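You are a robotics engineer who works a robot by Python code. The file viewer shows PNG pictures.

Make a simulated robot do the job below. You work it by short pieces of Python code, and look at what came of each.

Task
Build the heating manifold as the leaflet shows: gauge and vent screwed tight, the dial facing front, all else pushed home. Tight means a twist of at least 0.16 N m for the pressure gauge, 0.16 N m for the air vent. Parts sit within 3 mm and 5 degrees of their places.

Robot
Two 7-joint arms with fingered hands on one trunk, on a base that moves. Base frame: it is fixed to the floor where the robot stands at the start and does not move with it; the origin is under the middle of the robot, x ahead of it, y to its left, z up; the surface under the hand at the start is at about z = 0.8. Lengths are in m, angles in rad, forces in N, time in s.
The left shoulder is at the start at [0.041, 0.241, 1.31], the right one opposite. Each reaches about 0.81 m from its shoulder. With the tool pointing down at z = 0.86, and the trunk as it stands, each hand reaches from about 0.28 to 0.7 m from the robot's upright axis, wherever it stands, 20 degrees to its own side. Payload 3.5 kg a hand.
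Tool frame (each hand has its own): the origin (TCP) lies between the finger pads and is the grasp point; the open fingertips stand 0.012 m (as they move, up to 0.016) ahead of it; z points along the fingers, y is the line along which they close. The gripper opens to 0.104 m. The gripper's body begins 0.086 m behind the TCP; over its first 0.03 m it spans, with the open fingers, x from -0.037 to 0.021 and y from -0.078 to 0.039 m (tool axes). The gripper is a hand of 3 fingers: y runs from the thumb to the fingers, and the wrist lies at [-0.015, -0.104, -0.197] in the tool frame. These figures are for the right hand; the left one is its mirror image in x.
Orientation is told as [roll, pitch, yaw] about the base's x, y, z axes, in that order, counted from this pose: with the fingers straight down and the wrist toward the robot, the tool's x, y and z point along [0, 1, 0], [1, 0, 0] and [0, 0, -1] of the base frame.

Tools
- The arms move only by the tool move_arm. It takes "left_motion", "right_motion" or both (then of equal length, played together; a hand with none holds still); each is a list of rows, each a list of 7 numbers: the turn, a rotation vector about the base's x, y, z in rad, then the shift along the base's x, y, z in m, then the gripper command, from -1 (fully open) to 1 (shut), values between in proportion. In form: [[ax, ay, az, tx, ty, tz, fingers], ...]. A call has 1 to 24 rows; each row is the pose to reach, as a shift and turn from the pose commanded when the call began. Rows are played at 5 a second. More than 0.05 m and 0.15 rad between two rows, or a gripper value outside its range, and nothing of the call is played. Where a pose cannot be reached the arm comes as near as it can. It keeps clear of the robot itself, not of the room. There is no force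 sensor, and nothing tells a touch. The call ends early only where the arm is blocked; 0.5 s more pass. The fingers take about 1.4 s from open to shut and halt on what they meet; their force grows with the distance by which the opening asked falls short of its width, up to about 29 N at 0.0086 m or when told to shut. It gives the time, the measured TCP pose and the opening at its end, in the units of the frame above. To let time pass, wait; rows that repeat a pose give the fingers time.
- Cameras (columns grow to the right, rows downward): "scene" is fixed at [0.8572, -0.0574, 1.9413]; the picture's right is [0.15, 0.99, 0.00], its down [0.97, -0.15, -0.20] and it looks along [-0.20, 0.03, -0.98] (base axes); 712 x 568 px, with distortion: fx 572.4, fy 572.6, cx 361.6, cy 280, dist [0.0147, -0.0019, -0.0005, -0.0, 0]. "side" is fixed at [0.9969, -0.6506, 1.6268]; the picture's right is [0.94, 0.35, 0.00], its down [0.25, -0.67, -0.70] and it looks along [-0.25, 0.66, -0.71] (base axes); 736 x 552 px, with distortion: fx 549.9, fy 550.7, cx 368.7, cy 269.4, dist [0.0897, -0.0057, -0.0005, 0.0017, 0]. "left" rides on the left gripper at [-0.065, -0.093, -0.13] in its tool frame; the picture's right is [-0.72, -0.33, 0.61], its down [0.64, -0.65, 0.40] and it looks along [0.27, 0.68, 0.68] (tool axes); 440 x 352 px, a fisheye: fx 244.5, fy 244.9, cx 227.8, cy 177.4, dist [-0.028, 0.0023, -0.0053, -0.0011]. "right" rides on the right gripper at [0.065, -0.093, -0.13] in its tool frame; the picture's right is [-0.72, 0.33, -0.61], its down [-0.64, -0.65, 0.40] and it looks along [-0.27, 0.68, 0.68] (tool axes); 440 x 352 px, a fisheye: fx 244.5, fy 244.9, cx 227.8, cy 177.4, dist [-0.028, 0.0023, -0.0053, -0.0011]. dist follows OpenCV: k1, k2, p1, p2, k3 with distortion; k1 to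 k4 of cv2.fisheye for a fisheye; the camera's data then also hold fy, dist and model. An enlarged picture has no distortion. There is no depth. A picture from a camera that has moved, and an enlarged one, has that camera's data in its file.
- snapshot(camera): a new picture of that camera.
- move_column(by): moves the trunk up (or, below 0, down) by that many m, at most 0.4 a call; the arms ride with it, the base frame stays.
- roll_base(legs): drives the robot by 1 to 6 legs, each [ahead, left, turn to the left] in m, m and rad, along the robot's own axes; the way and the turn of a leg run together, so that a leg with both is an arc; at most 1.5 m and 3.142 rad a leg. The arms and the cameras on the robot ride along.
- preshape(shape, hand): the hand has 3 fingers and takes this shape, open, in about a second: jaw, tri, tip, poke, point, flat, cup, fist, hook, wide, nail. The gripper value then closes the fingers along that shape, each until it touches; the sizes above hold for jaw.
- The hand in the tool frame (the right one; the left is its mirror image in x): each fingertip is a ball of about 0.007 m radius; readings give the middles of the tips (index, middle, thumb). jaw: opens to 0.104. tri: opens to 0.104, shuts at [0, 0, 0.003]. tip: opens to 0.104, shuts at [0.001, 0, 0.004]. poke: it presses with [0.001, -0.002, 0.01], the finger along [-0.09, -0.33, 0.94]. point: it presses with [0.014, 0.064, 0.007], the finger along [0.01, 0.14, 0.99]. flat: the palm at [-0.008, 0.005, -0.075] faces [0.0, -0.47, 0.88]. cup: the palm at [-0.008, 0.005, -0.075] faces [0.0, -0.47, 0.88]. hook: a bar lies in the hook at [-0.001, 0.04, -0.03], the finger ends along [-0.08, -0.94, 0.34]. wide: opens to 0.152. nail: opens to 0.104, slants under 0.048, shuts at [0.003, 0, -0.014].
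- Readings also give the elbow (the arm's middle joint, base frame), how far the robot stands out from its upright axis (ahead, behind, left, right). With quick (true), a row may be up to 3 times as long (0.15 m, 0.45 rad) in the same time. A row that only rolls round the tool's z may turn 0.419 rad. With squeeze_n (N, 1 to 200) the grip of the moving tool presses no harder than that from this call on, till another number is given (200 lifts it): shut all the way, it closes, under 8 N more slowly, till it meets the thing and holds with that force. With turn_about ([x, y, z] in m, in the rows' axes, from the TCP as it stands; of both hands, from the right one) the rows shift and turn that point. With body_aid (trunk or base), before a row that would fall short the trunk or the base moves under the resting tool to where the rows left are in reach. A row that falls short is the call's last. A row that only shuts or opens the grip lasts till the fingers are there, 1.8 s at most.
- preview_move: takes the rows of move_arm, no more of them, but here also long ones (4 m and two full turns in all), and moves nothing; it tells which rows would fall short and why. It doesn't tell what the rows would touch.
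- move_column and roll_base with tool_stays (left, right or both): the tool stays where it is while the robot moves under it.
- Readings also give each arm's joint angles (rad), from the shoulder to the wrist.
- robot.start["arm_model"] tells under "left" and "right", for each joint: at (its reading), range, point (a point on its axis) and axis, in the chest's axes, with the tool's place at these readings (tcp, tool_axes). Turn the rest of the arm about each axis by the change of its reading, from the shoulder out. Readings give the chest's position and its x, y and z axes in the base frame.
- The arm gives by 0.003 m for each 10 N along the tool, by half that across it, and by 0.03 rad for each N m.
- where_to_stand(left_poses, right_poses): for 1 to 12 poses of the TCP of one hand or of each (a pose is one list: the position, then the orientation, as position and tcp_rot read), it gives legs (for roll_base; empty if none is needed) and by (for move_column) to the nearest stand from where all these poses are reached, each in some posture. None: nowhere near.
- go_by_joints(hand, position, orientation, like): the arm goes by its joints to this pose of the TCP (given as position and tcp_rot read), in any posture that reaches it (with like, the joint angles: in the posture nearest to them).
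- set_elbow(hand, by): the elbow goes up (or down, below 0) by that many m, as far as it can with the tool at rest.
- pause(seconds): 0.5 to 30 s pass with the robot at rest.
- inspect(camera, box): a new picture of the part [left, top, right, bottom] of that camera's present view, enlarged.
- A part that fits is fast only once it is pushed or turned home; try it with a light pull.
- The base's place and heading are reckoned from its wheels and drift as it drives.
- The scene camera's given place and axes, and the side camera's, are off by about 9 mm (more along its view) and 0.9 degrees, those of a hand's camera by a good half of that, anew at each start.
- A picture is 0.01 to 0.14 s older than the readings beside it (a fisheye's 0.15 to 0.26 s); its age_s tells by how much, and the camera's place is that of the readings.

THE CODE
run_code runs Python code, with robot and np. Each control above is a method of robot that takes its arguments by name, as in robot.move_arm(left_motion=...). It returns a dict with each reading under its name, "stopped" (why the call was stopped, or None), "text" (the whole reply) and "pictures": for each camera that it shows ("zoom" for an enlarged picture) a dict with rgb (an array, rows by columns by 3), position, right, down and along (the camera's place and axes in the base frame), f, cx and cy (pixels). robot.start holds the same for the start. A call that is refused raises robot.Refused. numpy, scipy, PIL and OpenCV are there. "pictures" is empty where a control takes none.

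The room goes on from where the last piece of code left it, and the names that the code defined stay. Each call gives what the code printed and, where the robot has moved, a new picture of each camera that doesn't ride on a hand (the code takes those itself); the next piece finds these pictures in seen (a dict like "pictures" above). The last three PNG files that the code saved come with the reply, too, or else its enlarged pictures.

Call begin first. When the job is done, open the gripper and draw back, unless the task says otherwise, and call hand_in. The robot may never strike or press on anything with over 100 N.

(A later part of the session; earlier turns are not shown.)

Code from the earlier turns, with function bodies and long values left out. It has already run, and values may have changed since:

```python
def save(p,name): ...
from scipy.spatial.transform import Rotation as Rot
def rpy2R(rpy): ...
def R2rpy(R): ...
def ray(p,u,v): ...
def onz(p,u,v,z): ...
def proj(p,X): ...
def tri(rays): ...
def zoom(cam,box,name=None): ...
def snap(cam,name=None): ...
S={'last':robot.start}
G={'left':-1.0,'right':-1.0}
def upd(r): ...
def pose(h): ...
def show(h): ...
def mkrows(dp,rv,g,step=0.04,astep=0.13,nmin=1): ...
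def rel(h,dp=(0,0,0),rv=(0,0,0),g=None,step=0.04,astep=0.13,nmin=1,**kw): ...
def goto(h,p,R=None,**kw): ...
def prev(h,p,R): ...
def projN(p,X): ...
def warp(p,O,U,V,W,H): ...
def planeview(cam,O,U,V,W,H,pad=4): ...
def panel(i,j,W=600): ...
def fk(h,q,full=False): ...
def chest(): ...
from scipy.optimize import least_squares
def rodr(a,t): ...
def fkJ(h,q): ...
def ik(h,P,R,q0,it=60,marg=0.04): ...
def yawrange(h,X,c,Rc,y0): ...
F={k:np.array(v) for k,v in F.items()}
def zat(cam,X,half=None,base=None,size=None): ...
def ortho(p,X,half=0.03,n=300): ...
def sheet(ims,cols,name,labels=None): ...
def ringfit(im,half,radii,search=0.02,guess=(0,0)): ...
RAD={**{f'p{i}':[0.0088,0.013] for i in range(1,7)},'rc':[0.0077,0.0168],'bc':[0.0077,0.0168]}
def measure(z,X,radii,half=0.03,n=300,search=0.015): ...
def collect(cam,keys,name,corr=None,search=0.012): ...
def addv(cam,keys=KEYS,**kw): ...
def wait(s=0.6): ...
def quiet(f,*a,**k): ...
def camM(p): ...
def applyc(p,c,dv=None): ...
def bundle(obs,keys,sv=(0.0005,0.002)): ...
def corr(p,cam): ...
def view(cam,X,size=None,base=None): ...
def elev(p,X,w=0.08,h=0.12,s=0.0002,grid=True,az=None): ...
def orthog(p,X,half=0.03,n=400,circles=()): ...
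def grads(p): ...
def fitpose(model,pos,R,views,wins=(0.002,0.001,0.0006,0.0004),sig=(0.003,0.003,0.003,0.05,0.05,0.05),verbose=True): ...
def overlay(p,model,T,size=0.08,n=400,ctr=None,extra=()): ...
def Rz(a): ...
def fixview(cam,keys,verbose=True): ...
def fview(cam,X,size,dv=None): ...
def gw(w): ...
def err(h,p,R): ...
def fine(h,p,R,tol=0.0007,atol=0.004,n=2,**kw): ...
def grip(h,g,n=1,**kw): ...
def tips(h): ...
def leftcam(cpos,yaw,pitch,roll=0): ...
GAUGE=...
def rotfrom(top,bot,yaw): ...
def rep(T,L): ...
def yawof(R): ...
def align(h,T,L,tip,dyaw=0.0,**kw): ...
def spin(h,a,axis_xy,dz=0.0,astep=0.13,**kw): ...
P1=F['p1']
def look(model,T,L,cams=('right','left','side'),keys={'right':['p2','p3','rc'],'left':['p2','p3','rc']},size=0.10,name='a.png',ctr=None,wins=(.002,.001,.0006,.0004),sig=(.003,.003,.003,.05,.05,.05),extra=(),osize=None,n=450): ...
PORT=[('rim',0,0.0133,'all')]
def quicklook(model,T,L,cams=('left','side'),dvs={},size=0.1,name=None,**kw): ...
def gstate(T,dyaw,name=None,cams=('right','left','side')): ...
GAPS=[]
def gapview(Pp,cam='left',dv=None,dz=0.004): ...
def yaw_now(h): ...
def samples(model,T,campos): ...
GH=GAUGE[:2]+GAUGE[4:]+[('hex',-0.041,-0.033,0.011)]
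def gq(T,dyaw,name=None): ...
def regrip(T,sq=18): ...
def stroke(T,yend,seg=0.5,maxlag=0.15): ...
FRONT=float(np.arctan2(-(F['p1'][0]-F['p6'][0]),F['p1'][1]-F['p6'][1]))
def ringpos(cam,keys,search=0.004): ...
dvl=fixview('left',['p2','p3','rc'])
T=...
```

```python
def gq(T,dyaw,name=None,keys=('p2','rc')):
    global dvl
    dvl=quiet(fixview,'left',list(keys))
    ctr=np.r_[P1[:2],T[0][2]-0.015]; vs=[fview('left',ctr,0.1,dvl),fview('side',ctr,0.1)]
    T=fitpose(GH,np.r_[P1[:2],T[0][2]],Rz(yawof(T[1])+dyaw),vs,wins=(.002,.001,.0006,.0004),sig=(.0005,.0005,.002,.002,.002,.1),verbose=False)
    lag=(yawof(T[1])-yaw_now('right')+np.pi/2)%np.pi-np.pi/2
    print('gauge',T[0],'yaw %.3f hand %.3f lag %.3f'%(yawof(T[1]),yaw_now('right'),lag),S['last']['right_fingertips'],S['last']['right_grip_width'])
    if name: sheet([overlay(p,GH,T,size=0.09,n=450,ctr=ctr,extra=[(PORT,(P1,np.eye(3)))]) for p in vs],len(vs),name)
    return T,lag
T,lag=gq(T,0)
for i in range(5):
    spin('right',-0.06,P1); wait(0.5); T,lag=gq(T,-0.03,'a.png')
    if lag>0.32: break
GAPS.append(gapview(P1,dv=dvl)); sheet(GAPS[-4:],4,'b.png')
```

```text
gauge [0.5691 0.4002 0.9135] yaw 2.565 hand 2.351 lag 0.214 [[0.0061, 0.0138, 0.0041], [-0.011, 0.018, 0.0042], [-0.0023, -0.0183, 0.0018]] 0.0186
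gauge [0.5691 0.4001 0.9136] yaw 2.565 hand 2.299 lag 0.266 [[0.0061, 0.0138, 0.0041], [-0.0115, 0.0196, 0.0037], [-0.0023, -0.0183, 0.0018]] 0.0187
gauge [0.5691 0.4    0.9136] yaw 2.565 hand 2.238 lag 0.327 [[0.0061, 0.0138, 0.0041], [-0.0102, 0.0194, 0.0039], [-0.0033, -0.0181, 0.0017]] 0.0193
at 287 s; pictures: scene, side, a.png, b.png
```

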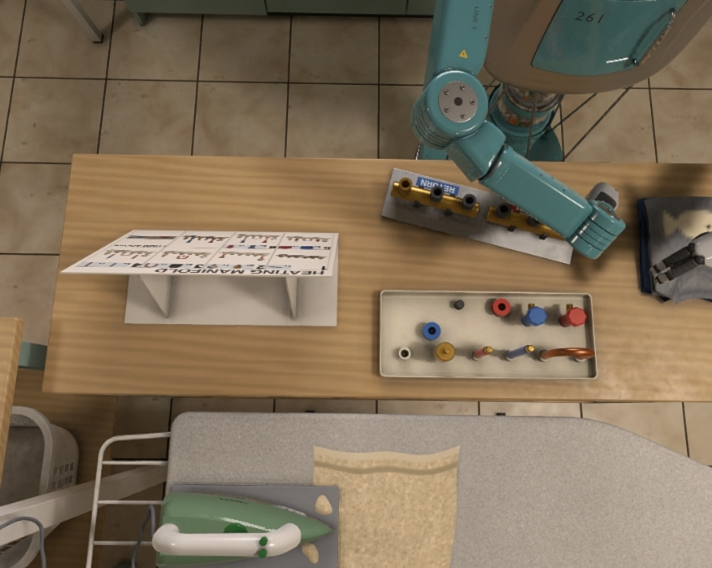

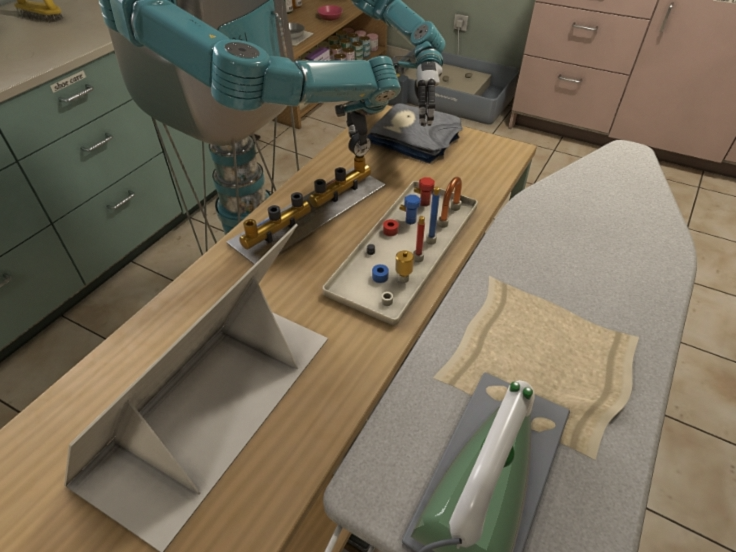

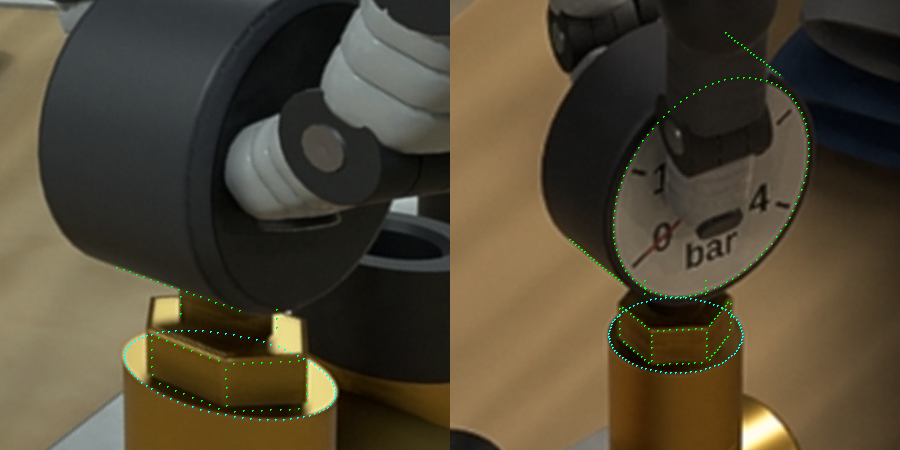

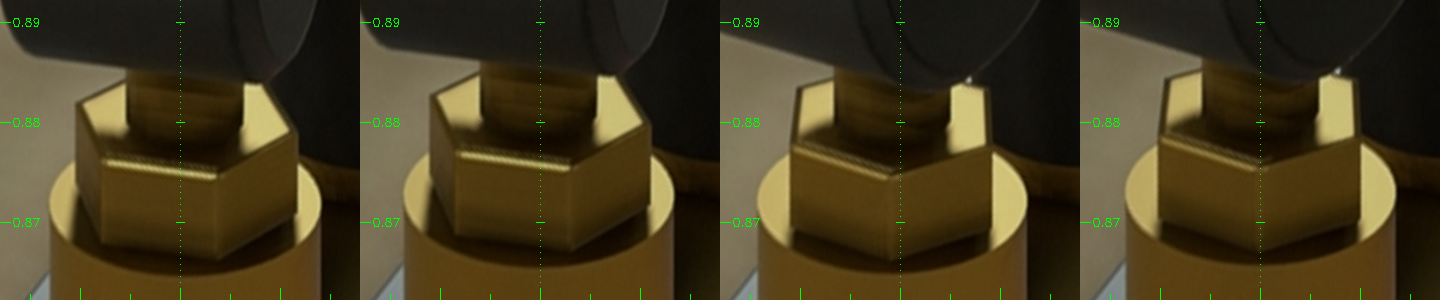

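```python
def campose(cam,keys):
    b=corr(snap(cam),cam); ob=[]
    for k in keys:
        z=view(cam,F[k],base=b)
        if z is None: continue
        X,im,o=measure(z,F[k],RAD[k],search=0.003)
        if X is not None and o['q']>0.55: ob.append((z,projN(z,X),F[k],k))
    def res(x): return np.r_[np.concatenate([(projN(applyc(z,np.zeros(6),x),X)-uv)/z['f']*np.linalg.norm(X-z['position'])/0.00005 for z,uv,X,_ in ob]),x[:3]/0.001,x[3:]/0.002]
    x=least_squares(res,np.zeros(6),x_scale=0.001).x
    q=applyc(b,np.zeros(6),x); print([o[3] for o in ob]); return q['position'],camM(q)
kk=['p2','p3','p4','p5','p6','rc','bc']
pa,Ma=campose('right',kk); show('right')
grip('right',gw(0.045)); wait(); show('right')
pb,Mb=campose('right',kk)
print('spring back',(pb-pa)*1000,Rot.from_matrix(Mb@Ma.T).as_rotvec())
T,lag=gq(T,0)
```

```text
['p2', 'p3']
right t 287.0 pos [0.567, 0.3996, 0.9196] rot [0.006, -0.004, 2.238] w 0.0193 j [1.538, 0.269, -1.742, 1.33, 2.154, -1.232, -1.504] stop None
right t 289.0 pos [0.5682, 0.4002, 0.92] rot [-0.001, -0.001, 2.221] w 0.0456 j [1.539, 0.272, -1.742, 1.333, 2.152, -1.22, -1.491] stop None
['p2', 'p3']
spring back [-0.3714  0.4163 -0.0102] [-0.0006 -0.0018 -0.0177]
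gauge [0.5691 0.4    0.9137] yaw 2.568 hand 2.221 lag 0.347 [[0.0058, 0.0295, 0.0048], [-0.0112, 0.0307, 0.0039], [-0.0012, -0.0307, 0.004]] 0.0456
at 289 s; pictures: scene, side, 1121_zoom.png, 1123_zoom.png, 1125_zoom.png
```

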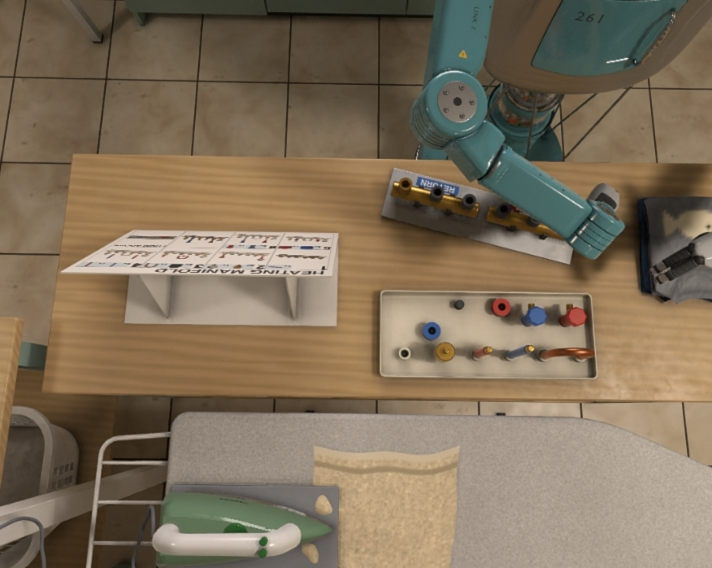

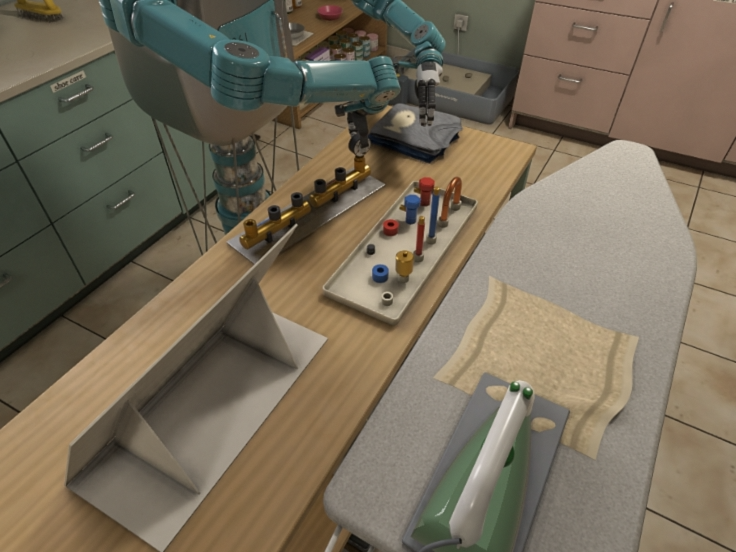

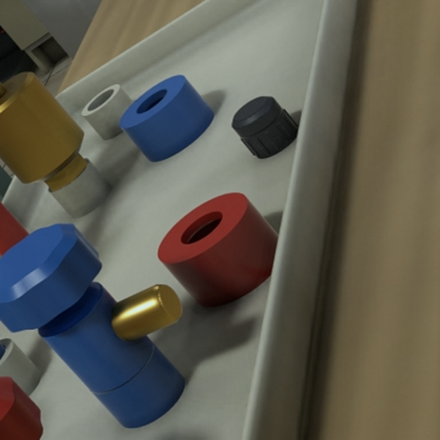

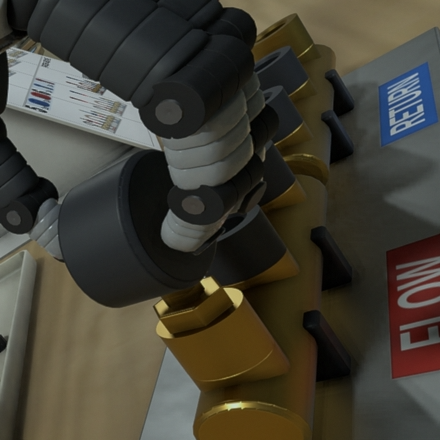

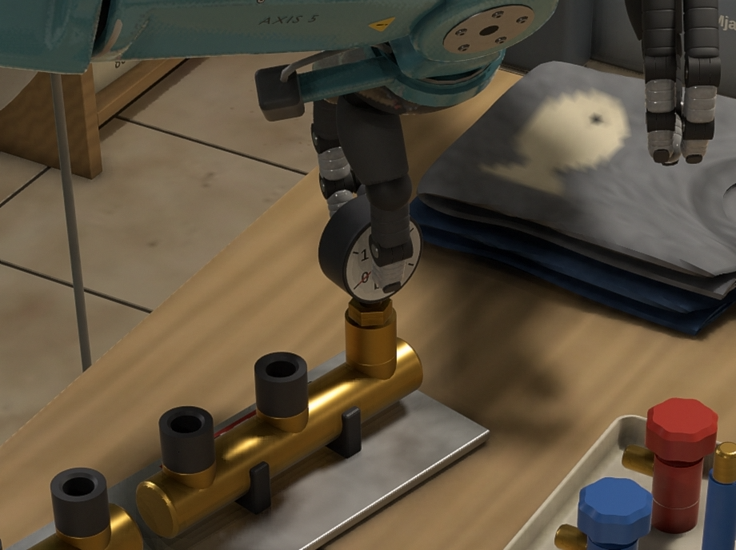

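```python
def regrip_lo(T,sq=18):
    if G['right']>gw(0.03): grip('right',gw(0.03))
    grip('right',gw(0.075)); 
    gy=yawof(T[1]); y0=yaw_now('right'); y1=(gy+0.8)%np.pi-0.8
    spin('right',y1-y0,P1)
    fine('right',[*P1[:2],T[0][2]+0.005],[0,0,y1],tol=0.0012,atol=0.008,n=1)
    grip('right',gw(0.034)); grip('right',1.0,2,squeeze_n=8); grip('right',1.0,1,squeeze_n=sq)
regrip_lo(T,22); T,lag=gq(T,0)
for a in (0.15,0.15,0.3,0.4):
    spin('right',a,P1,dz=a*0.00028); wait(0.5); T,lag=gq(T,a*0.7 if a<0.2 else a,'a.png')
a=2.65-yaw_now('right'); spin('right',a,P1,dz=a*0.00028); wait(0.5); T,lag=gq(T,a,'a.png')
```

```text
right t 297.1 pos [0.5685, 0.3988, 0.9193] rot [0.002, -0.001, -0.569] w 0.0731 j [1.443, 0.141, -1.737, 1.902, 0.759, -1.843, 2.166] stop None
gauge [0.5692 0.4    0.9137] yaw 2.568 hand -0.572 lag -0.002 [[0.0075, 0.0169, 0.004], [-0.0115, 0.0162, 0.0035], [-0.0005, -0.0175, 0.003]] 0.0172
gauge [0.5691 0.4    0.9136] yaw 2.567 hand -0.425 lag -0.150 [[0.0049, 0.0162, 0.0037], [-0.0108, 0.0141, 0.0036], [0.002, -0.0161, 0.0031]] 0.0172
gauge [0.5692 0.3999 0.9137] yaw 2.659 hand -0.280 lag -0.202 [[0.0073, 0.0172, 0.0042], [-0.0108, 0.0141, 0.0036], [0.0025, -0.0168, 0.002]] 0.0177
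gauge [0.5694 0.4005 0.9138] yaw 3.071 hand 0.032 lag -0.102 [[0.0059, 0.014, 0.0026], [-0.01, 0.0166, 0.0032], [-0.0054, -0.0185, 0.0021]] 0.0176
gauge [0.5692 0.3996 0.9137] yaw -2.694 hand 0.427 lag 0.021 [[0.0056, 0.0153, 0.0046], [-0.0111, 0.0162, 0.0036], [-0.0018, -0.017, 0.0015]] 0.0177
gauge [0.5691 0.4002 0.9146] yaw -0.564 hand 2.651 lag -0.074 [[0.0067, 0.0148, 0.0034], [-0.0116, 0.0136, 0.0033], [0.0001, -0.0182, 0.0032]] 0.0176
at 312 s; pictures: scene, side, a.png
```

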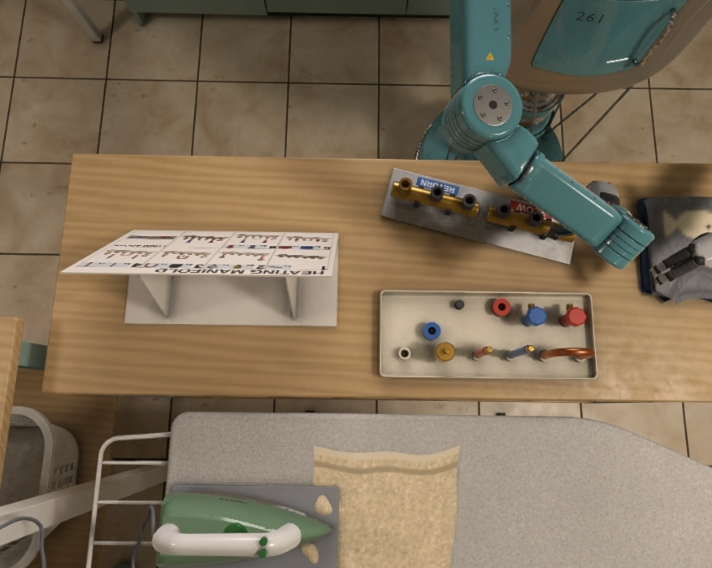

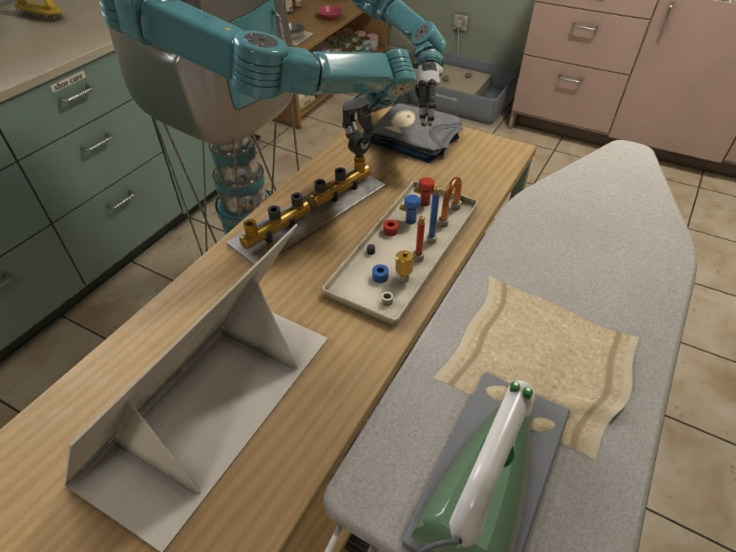

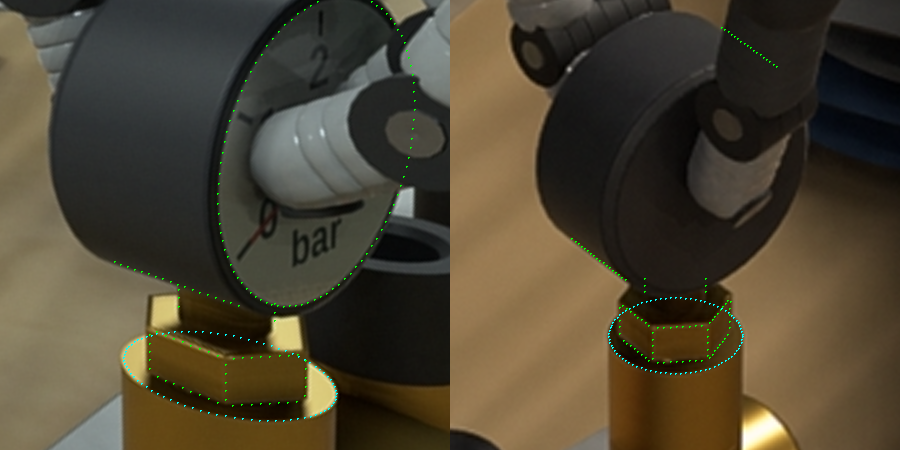

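```python
grip('right',gw(0.03)); grip('right',gw(0.075)); r=upd(robot.set_elbow(hand='right',by=-0.05)); show('right'); print(r['right_elbow'])
for k in range(4):
    regrip_lo(T,18)
    a=2.65-yaw_now('right'); spin('right',a,P1,dz=a*0.00028); wait(0.5); T,lag=gq(T,a-0.05,'a.png')
show('right')
```

```text
right t 314.8 pos [0.5653, 0.4014, 0.9186] rot [0.002, 0.001, 2.651] w 0.0737 j [1.37, 0.12, -1.449, 1.141, 1.887, -1.665, -1.782] stop None
[0.4632, 0.1723, 1.1382]
right t 322.4 pos [0.5691, 0.3992, 0.9201] rot [0.0, 0.004, -0.563] w 0.0737 j [1.168, 0.159, -1.473, 1.906, 0.48, -2.009, 1.897] stop None
gauge [0.5691 0.4001 0.9153] yaw 2.739 hand 2.655 lag 0.084 [[0.0064, 0.0142, 0.004], [-0.0107, 0.0161, 0.0041], [-0.0024, -0.0177, 0.0031]] 0.016
right t 342.0 pos [0.5708, 0.4005, 0.9196] rot [0.002, -0.005, -0.403] w 0.0729 j [1.272, 0.215, -1.58, 1.965, 0.546, -1.868, 1.873] stop None
gauge [0.5693 0.4002 0.9164] yaw -0.506 hand 2.648 lag -0.013 [[0.0079, 0.0161, 0.004], [-0.0104, 0.0173, 0.0024], [0.0004, -0.0178, 0.0031]] 0.0197
right t 362.1 pos [0.569, 0.3966, 0.9211] rot [0.001, -0.003, -0.514] w 0.0758 j [1.34, 0.18, -1.634, 1.936, 0.641, -1.895, 2.025] stop None
gauge [0.5693 0.3998 0.9174] yaw 2.590 hand 2.649 lag -0.059 [[0.0058, 0.0162, 0.003], [-0.0128, 0.0145, 0.0043], [0.0009, -0.0176, 0.0034]] 0.0173
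right t 382.3 pos [0.5676, 0.4, 0.9208] rot [-0.006, 0.001, -0.547] w 0.0777 j [1.403, 0.152, -1.689, 1.911, 0.719, -1.876, 2.107] stop None
gauge [0.5698 0.3999 0.9181] yaw -0.503 hand 2.646 lag -0.007 [[0.0055, 0.0162, 0.0034], [-0.0115, 0.0166, 0.0039], [-0.0009, -0.0162, 0.0028]] 0.0185
right t 392.3 pos [0.5707, 0.3997, 0.9225] rot [0.002, -0.006, 2.646] w 0.0185 j [1.543, 0.11, -1.738, 1.119, 2.161, -1.513, -1.866] stop None
at 392 s; pictures: scene, side, a.png
```

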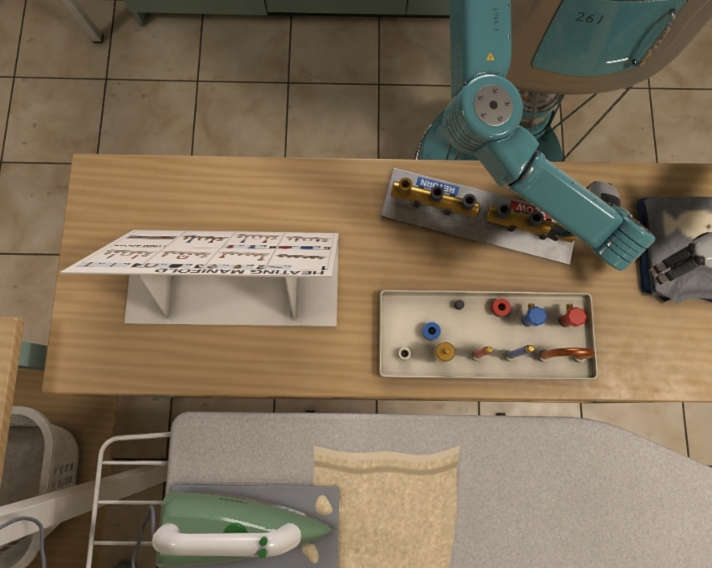

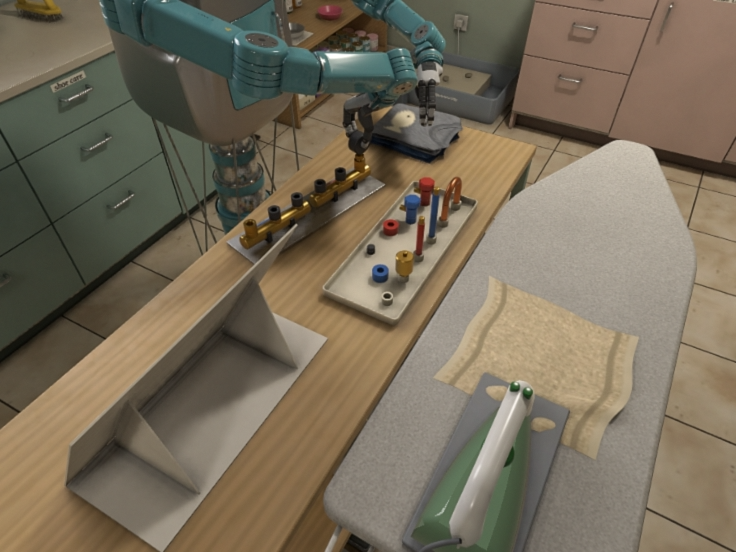

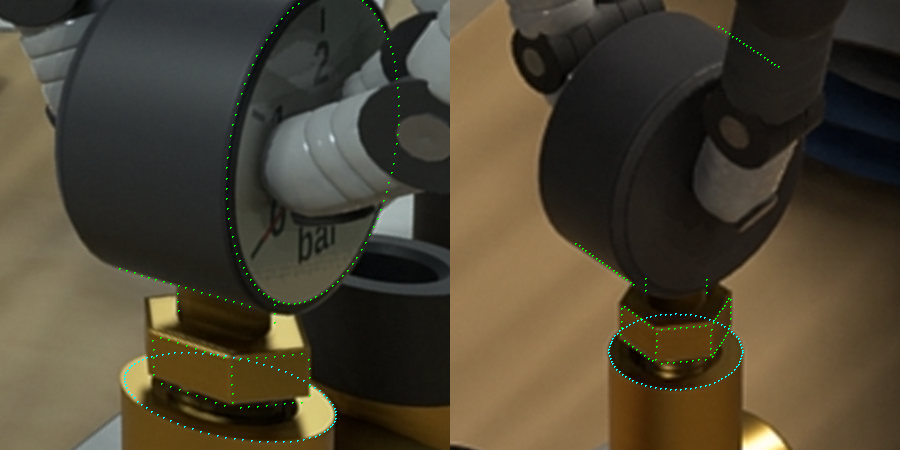

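```python
regrip_lo(T,18)
a=2.45-yaw_now('right'); spin('right',a,P1,dz=a*0.0003); wait(0.5); T,lag=gq(T,a-0.03,None)
spin('right',0.45,P1,dz=0.001); wait(0.5); T,lag=gq(T,0.45,None)
rel('right',[0,0,0.002]); wait(0.5); show('right'); T,lag=gq((T[0]+[0,0,0.001],T[1]),0,'a.png')
```

```text
right t 401.7 pos [0.5696, 0.3997, 0.923] rot [0.003, 0.003, -0.503] w 0.0759 j [1.464, 0.166, -1.742, 1.936, 0.754, -1.808, 2.119] stop None
gauge [0.5691 0.4001 0.9188] yaw 2.466 hand 2.444 lag 0.022 [[0.0049, 0.0163, 0.0042], [-0.0111, 0.0174, 0.0038], [-0.0012, -0.0171, 0.0029]] 0.0192
gauge [0.5682 0.3974 0.9202] yaw 2.872 hand 2.896 lag -0.024 [[0.0049, 0.0163, 0.0042], [-0.0105, 0.0153, 0.0022], [0.0004, -0.0177, 0.0027]] 0.0193
right t 413.4 pos [0.5678, 0.3979, 0.9252] rot [0.006, 0.001, 2.897] w 0.0193 j [1.548, 0.028, -1.749, 1.038, 2.119, -1.656, -2.068] stop None
gauge [0.5684 0.3974 0.9206] yaw 2.869 hand 2.897 lag -0.028 [[0.0049, 0.0163, 0.0042], [-0.0105, 0.0153, 0.0022], [0.0013, -0.0175, 0.0032]] 0.0193
at 413 s; pictures: scene, side, a.png
```

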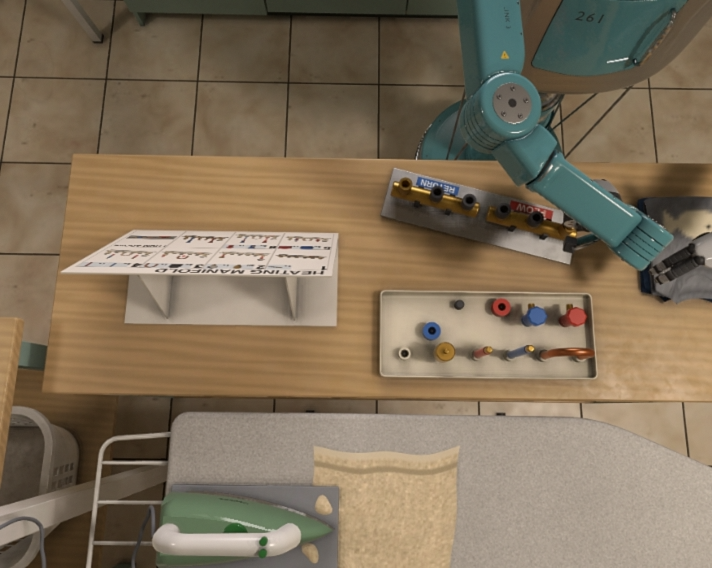

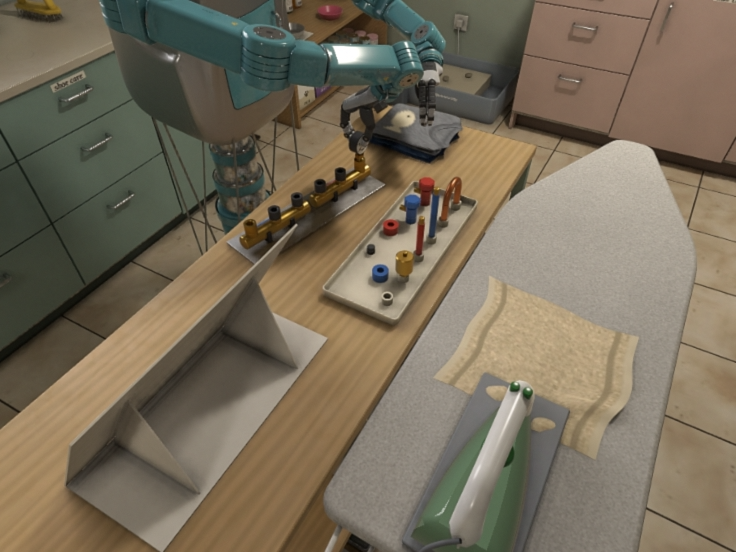

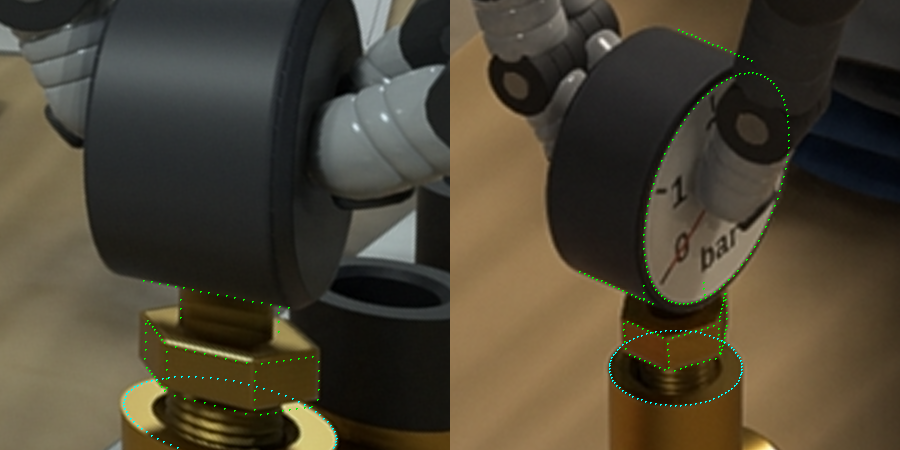

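```python
rel('right',[0.0005,0.0015,0.004],step=0.002); rel('right',[0,0,0.012],step=0.004); wait(0.5); show('right')
a=FRONT-2.87
spin('right',a,P1); wait(); show('right'); tips('right')
GF=GAUGE+[('hex',-0.041,-0.033,0.0112)]
p,_=pose('right')
T=look(GF,(np.array([p[0],p[1],p[2]-0.0048]),Rz(FRONT)),-0.056,wins=(.003,.002,.001,.0006,.0004),keys={'right':['p2','p3','rc'],'left':['p2','p3','rc']},extra=[(PORT,(P1,np.eye(3)))])
```

```text
right t 415.7 pos [0.5692, 0.3992, 0.943] rot [0.006, 0.001, 2.897] w 0.0199 j [1.595, 0.033, -1.761, 1.061, 2.162, -1.663, -2.051] stop None
right t 422.5 pos [0.5697, 0.4007, 0.9428] rot [0.005, 0.002, -0.378] w 0.0199 j [1.599, 0.188, -1.812, 2.0, 0.826, -1.688, 2.087] stop None
tips [[0.006, 0.0156, 0.0041], [-0.0113, 0.0173, 0.0039], [0.0, -0.0171, 0.0024]] w 0.0199
right fix ['p2', 'p3'] [-0.108   0.4165 -0.2149  0.3762  0.317   0.4259] res 0.030597207391425
left fix ['p2', 'p3', 'rc'] [ 0.3276 -1.1113  0.2425 -1.2115 -0.3173 -0.9015] res 0.03041422522776464
inliers ['134/246', '129/220', '63/149'] dx [-0.0011 -0.0002 -0.0011  0.0028  0.0153  0.0131]
org [0.5686 0.4005 0.9369] tip [0.5677 0.4006 0.8809] axis [ 0.0153 -0.0027  0.9999] yaw -0.3909
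at 423 s; pictures: scene, side, a.png
```

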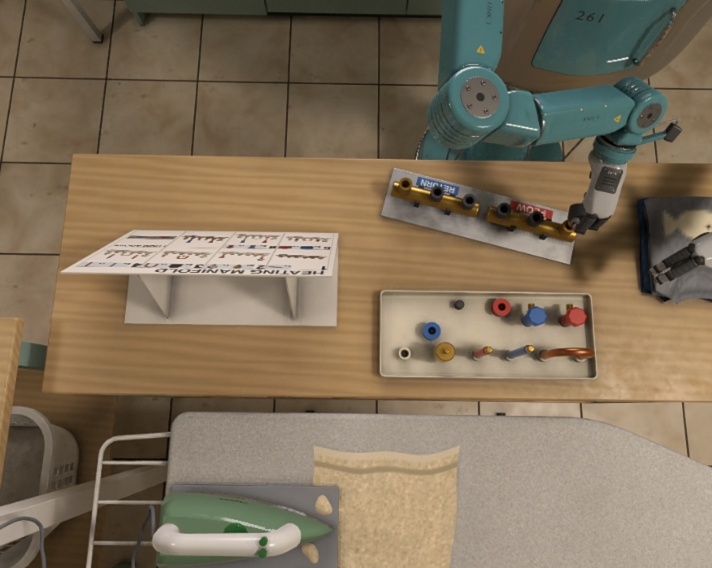

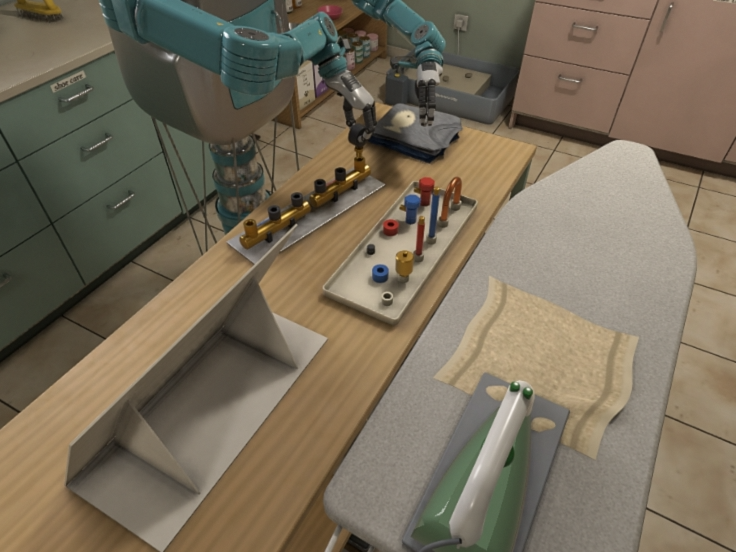

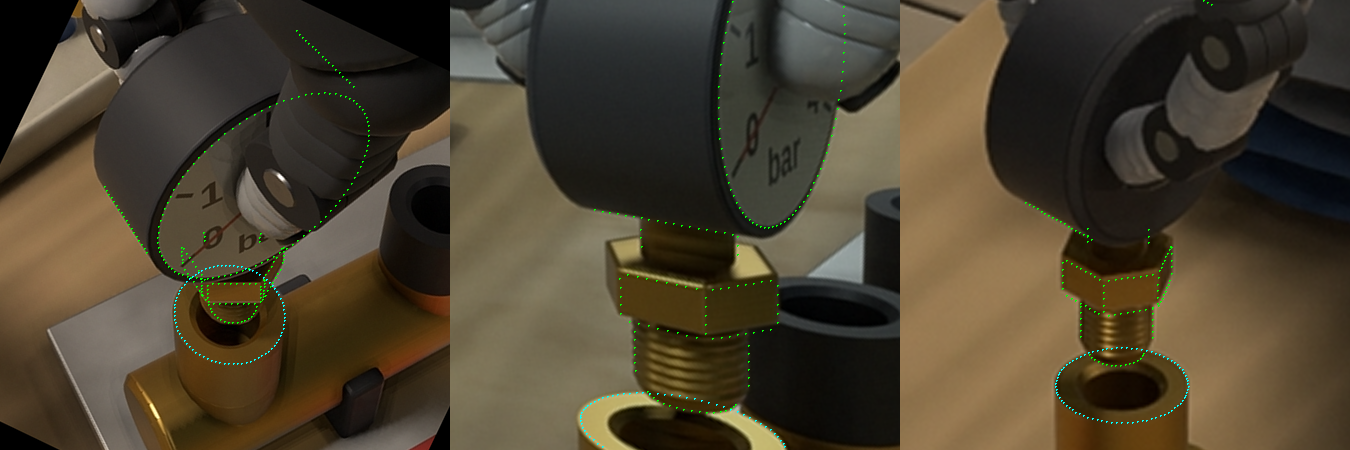

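```python
GAUGE=[('circ',(-0.0123,0,0),(-1,0,0),0.0232),('gcyl',(-0.009,0,0),(0.009,0,0),0.025),('cyl',-0.053,-0.046,0.0072),('rim',-0.056,0.0057,'near'),('cyl',-0.031,-0.028,0.006)]
GF=GAUGE+[('hex',-0.0405,-0.0325,0.0113)]; GH=GAUGE[:2]+GF[4:]
T=align('right',T,-0.056,P1+[0,0,0.002],FRONT-yawof(T[1]),step=0.003); wait()
T=look(GF,T,-0.056,name=None)
T=align('right',T,-0.056,P1+[0,0,0.001],FRONT-yawof(T[1]),step=0.003)
rel('right',[0,0,-0.007],step=0.002); wait(); show('right')
T=look(GH,(T[0]+[0,0,-0.007],T[1]),-0.056,extra=[(PORT,(P1,np.eye(3)))])
```

```text
right fix ['p2', 'p3'] [ 0.3339  0.0821  0.3901 -0.7992 -0.2546  0.6421] res 0.0350729877853137
left fix ['p2', 'p3', 'rc'] [ 0.1174 -1.1341  0.21   -1.2339 -0.4708 -0.3549] res 0.03292690210433427
inliers ['137/252', '107/224', '90/155'] dx [-0.0003  0.0004  0.0007  0.0101 -0.0011 -0.0011]
org [0.5689 0.4004 0.932 ] tip [0.569 0.401 0.876] axis [-0.0011 -0.0101  0.9999] yaw -0.4051
right t 426.1 pos [0.5703, 0.3988, 0.9282] rot [-0.001, -0.015, -0.391] w 0.0199 j [1.571, 0.175, -1.84, 1.979, 0.785, -1.691, 2.11] stop None
right fix ['p2', 'p3'] [ 0.0936  0.3242  0.3698 -0.334  -0.0436 -0.4083] res 0.03754452517132799
left fix ['p2', 'p3', 'rc'] [ 0.5208 -0.9808  0.4073 -0.8563 -0.3352 -1.4065] res 0.060132811510629124
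inliers ['112/223', '99/195', '56/126'] dx [ 0.0001 -0.0003 -0.0002 -0.0137 -0.0046 -0.016 ]
org [0.5693 0.3997 0.923 ] tip [0.5695 0.3989 0.867 ] axis [-0.0045  0.0138  0.9999] yaw -0.42
at 426 s; pictures: scene, side, a.png
```

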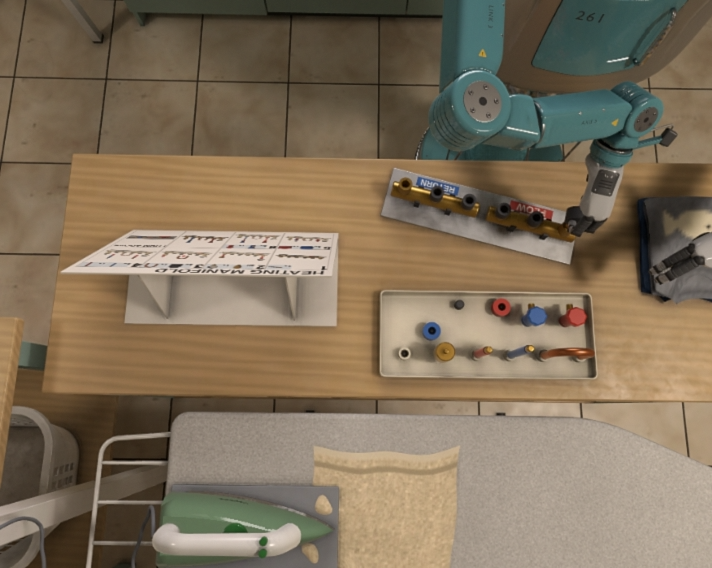

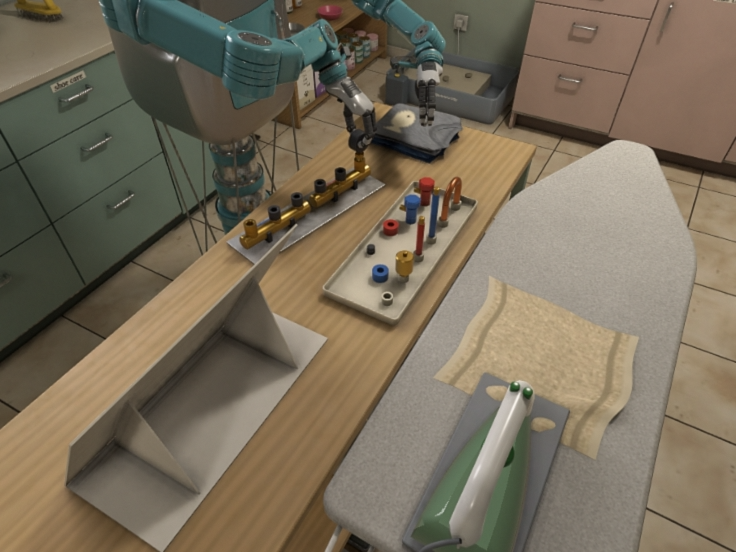

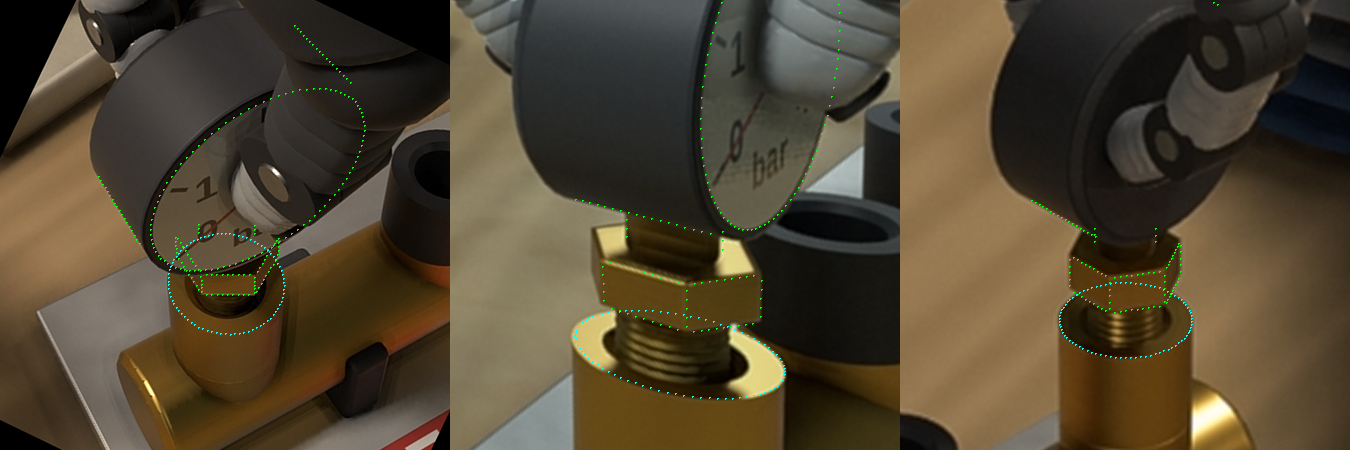

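```python
spin('right',0.012,P1)
rel('right',[0,0,-0.0064],step=0.0015); wait(); show('right')
T,lag=gq((T[0]+[0,0,-0.004],T[1]),0,None)
print(robot.preview_move(right_motion=[[0,0,-0.1*(i+1),0,0,0,1] for i in range(5)])['text'].split('\n')[0])
spin('right',-0.4,P1,astep=0.08); wait(); show('right'); T,lag=gq(T,-0.4,'a.png')
```

```text
right t 428.4 pos [0.569, 0.3998, 0.9243] rot [-0.003, -0.016, -0.382] w 0.0199 j [1.562, 0.173, -1.85, 1.974, 0.771, -1.681, 2.1] stop None
gauge [0.5692 0.4001 0.9188] yaw -0.400 hand -0.382 lag -0.018 [[0.0056, 0.0156, 0.003], [-0.0109, 0.0158, 0.0043], [0.0, -0.0171, 0.0024]] 0.0199
every row is in reach
right t 430.5 pos [0.5692, 0.3997, 0.9241] rot [0.0, -0.017, -0.77] w 0.0205 j [1.525, 0.056, -1.798, 1.817, 0.916, -1.88, 2.386] stop None
gauge [0.5698 0.3998 0.9188] yaw -0.751 hand -0.770 lag 0.019 [[0.0074, 0.0149, 0.0022], [-0.0106, 0.0173, 0.0035], [-0.0007, -0.0169, 0.0025]] 0.0205
at 430 s; pictures: scene, side, a.png
```

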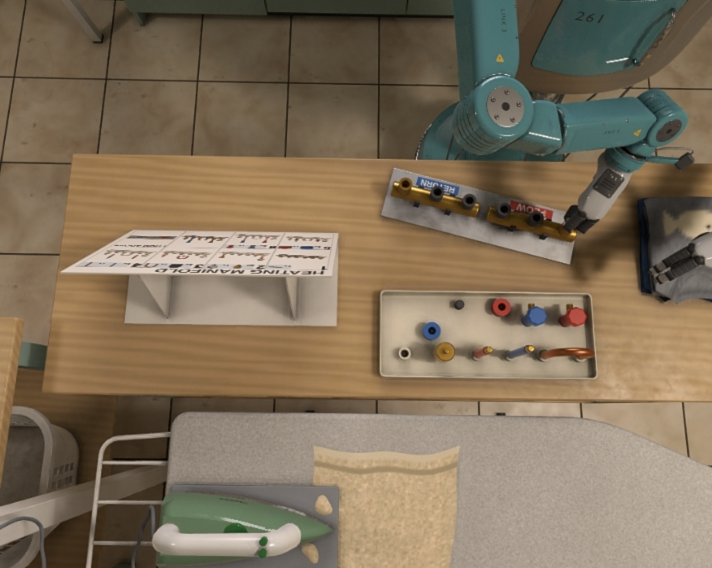

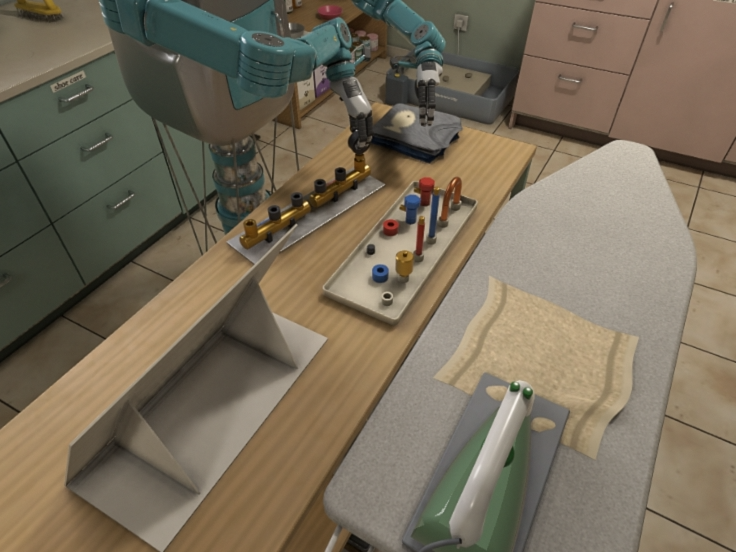

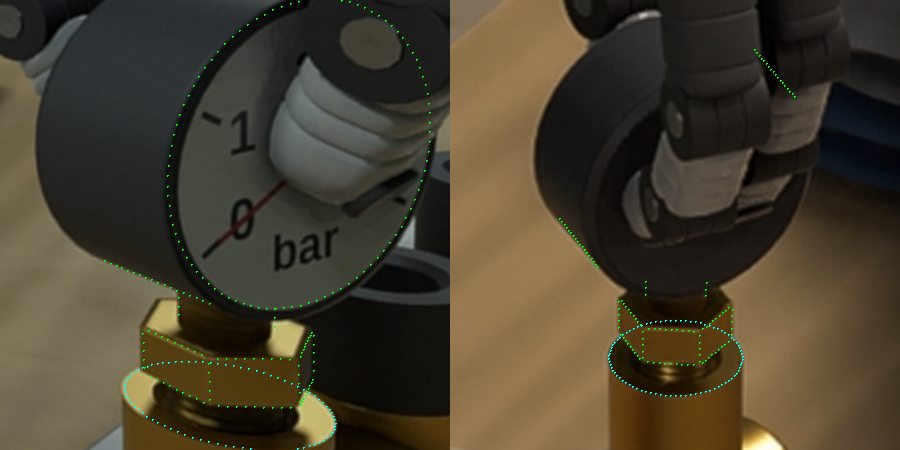

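```python
rel('right',[0,0,0.002])
for k in range(5):
    regrip(T)
    if k==0: T,lag=gq(T,0)
    a=-0.52-yaw_now('right'); spin('right',a,P1,dz=a*0.0003); wait(0.5); T,lag=gq((T[0]+[0,0,a*0.00028],T[1]),a+0.02,'a.png')
    if lag>0.12: break
show('right')
```

```text
right t 441.9 pos [0.5687, 0.3996, 0.9245] rot [0.002, -0.003, 2.388] w 0.0725 j [1.574, 0.209, -1.777, 1.255, 2.211, -1.325, -1.655] stop None
gauge [0.5692 0.4003 0.9188] yaw -0.773 hand 2.388 lag -0.019 [[0.0068, 0.0163, 0.004], [-0.0112, 0.0154, 0.0036], [-0.0006, -0.0175, 0.0027]] 0.02
gauge [0.5693 0.3999 0.9181] yaw 2.615 hand -0.521 lag -0.005 [[0.0049, 0.0157, 0.0039], [-0.0112, 0.0154, 0.0036], [0.001, -0.0171, 0.0029]] 0.0186
right t 461.4 pos [0.5702, 0.401, 0.9219] rot [0.003, -0.001, 2.607] w 0.0758 j [1.571, 0.117, -1.784, 1.138, 2.208, -1.468, -1.845] stop None
gauge [0.5693 0.4002 0.9171] yaw -0.527 hand -0.524 lag -0.003 [[0.0076, 0.0161, 0.0043], [-0.01, 0.0158, 0.0041], [0.0024, -0.0168, 0.0025]] 0.0191
right t 480.8 pos [0.57, 0.3992, 0.9222] rot [-0.003, -0.002, 2.615] w 0.0737 j [1.541, 0.124, -1.744, 1.134, 2.166, -1.489, -1.845] stop None
gauge [0.5692 0.3997 0.9164] yaw 2.639 hand -0.526 lag 0.023 [[0.0056, 0.0142, 0.0037], [-0.0107, 0.0148, 0.0039], [-0.0003, -0.0181, 0.0023]] 0.0163
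right t 501.6 pos [0.5696, 0.4, 0.9211] rot [0.001, 0.007, 2.635] w 0.0744 j [1.559, 0.115, -1.772, 1.138, 2.18, -1.482, -1.862] stop None
gauge [0.5694 0.4001 0.9153] yaw -0.569 hand -0.525 lag -0.044 [[0.0051, 0.0167, 0.0039], [-0.0112, 0.0162, 0.004], [0.0017, -0.0171, 0.0033]] 0.0168
right t 521.4 pos [0.5703, 0.4011, 0.9219] rot [-0.001, -0.004, 2.572] w 0.0772 j [1.541, 0.133, -1.742, 1.147, 2.169, -1.464, -1.812] stop None
gauge [0.5692 0.3997 0.9147] yaw 2.578 hand -0.526 lag -0.037 [[0.0067, 0.0163, 0.0029], [-0.0108, 0.0156, 0.0046], [0.0034, -0.0173, 0.0027]] 0.0189
right t 530.4 pos [0.5688, 0.3981, 0.9206] rot [-0.002, -0.005, -0.526] w 0.0189 j [1.491, 0.152, -1.778, 1.929, 0.78, -1.799, 2.166] stop None
at 530 s; pictures: scene, side, a.png
```

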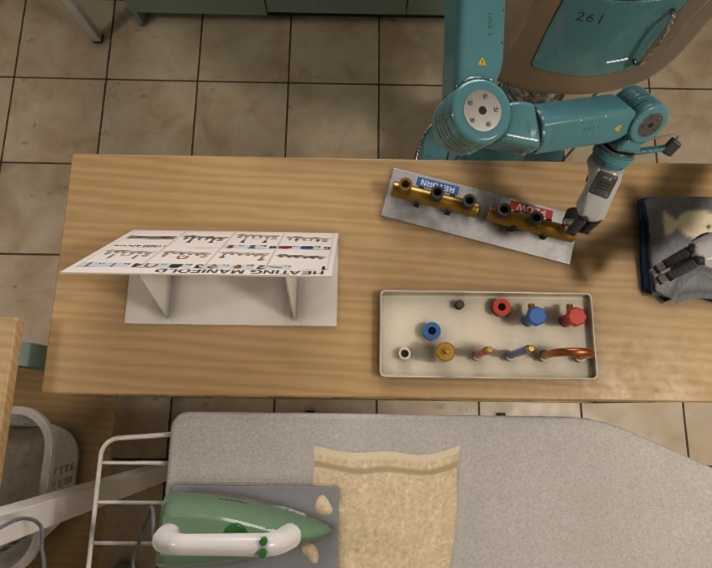

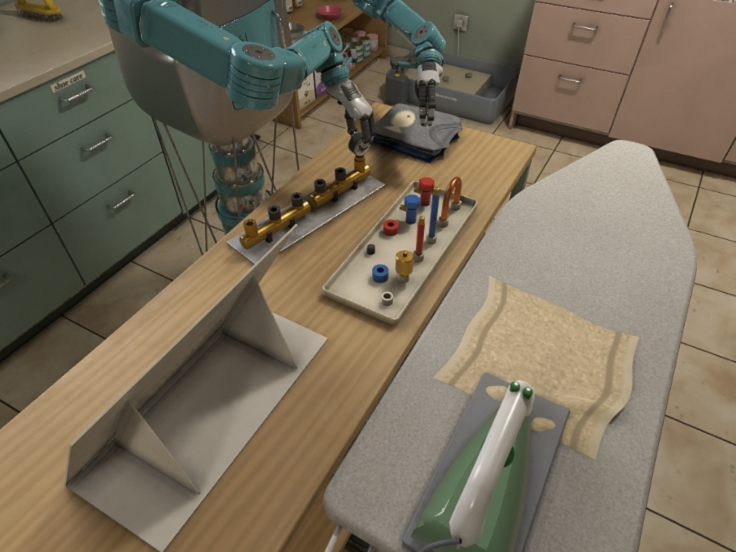

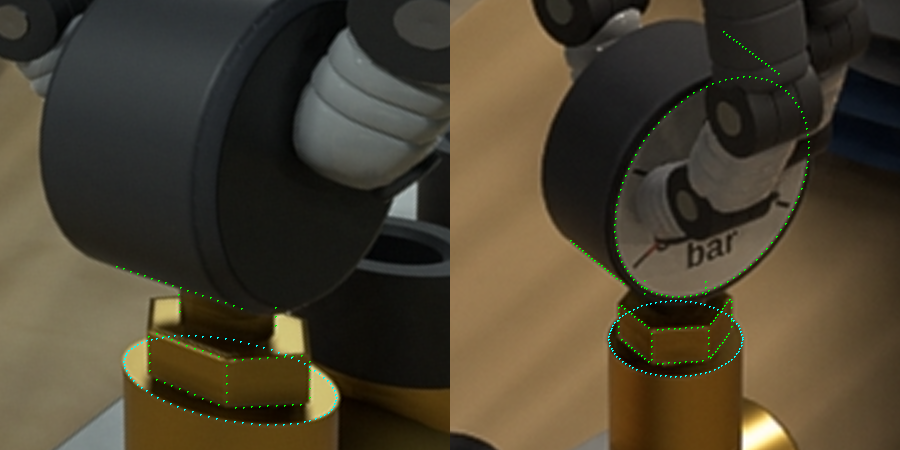

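```python
regrip(T)
a=0.2-yaw_now('right'); spin('right',a,P1,dz=a*0.0003); wait(0.5); T,lag=gq((T[0]+[0,0,a*0.00028],T[1]),a+0.02)
for a in (-0.25,-0.2,-0.15,-0.1,-0.07,-0.06,-0.06,-0.05):
    y0=yawof(T[1]); spin('right',a,P1); wait(0.5); T,lag=gq(T,max(a*0.8,FRONT-y0),'a.png')
    if lag>0.27 or yaw_now('right')<-0.74: break
show('right')
```

```text
right t 540.1 pos [0.5686, 0.3992, 0.9205] rot [0.0, 0.006, 2.574] w 0.0762 j [1.55, 0.14, -1.752, 1.164, 2.169, -1.452, -1.805] stop None
gauge [0.5691 0.3998 0.914 ] yaw 0.222 hand 0.204 lag 0.018 [[0.006, 0.0155, 0.0037], [-0.0113, 0.0163, 0.0036], [-0.0003, -0.0181, 0.0029]] 0.0182
gauge [0.5693 0.3996 0.9136] yaw -0.007 hand -0.042 lag 0.035 [[0.006, 0.0155, 0.0037], [-0.0113, 0.0163, 0.0036], [-0.0009, -0.0178, 0.0033]] 0.0181
gauge [0.5695 0.3997 0.9134] yaw -0.123 hand -0.239 lag 0.116 [[0.0044, 0.0137, 0.0037], [-0.0095, 0.0162, 0.005], [-0.0027, -0.0181, 0.0031]] 0.0182
gauge [0.5694 0.3996 0.9134] yaw -0.236 hand -0.388 lag 0.152 [[0.0044, 0.0137, 0.0037], [-0.0095, 0.0162, 0.005], [-0.0027, -0.0181, 0.0031]] 0.0181
gauge [0.5693 0.3999 0.9136] yaw -0.351 hand -0.489 lag 0.138 [[0.0044, 0.0137, 0.0037], [-0.0108, 0.0172, 0.0038], [-0.0027, -0.0181, 0.0031]] 0.0182
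gauge [0.5694 0.4001 0.9136] yaw -0.413 hand -0.552 lag 0.139 [[0.0044, 0.0137, 0.0037], [-0.0108, 0.0172, 0.0038], [-0.0006, -0.0176, 0.0028]] 0.0183
gauge [0.5694 0.4002 0.9136] yaw -0.413 hand -0.611 lag 0.198 [[0.0064, 0.0138, 0.0027], [-0.0108, 0.0172, 0.0038], [-0.0022, -0.0176, 0.0031]] 0.0183
gauge [0.5694 0.4001 0.9136] yaw -0.413 hand -0.668 lag 0.255 [[0.0057, 0.0126, 0.004], [-0.0108, 0.018, 0.0038], [-0.0022, -0.0176, 0.0031]] 0.018
gauge [0.5694 0.4001 0.9136] yaw -0.414 hand -0.711 lag 0.297 [[0.0057, 0.0126, 0.004], [-0.0108, 0.018, 0.0038], [-0.0023, -0.0186, 0.0026]] 0.0178
right t 557.4 pos [0.5724, 0.3994, 0.9189] rot [0.007, 0.001, -0.711] w 0.0178 j [1.475, 0.094, -1.759, 1.838, 0.841, -1.873, 2.304] stop None
at 557 s; pictures: scene, side, a.png
```

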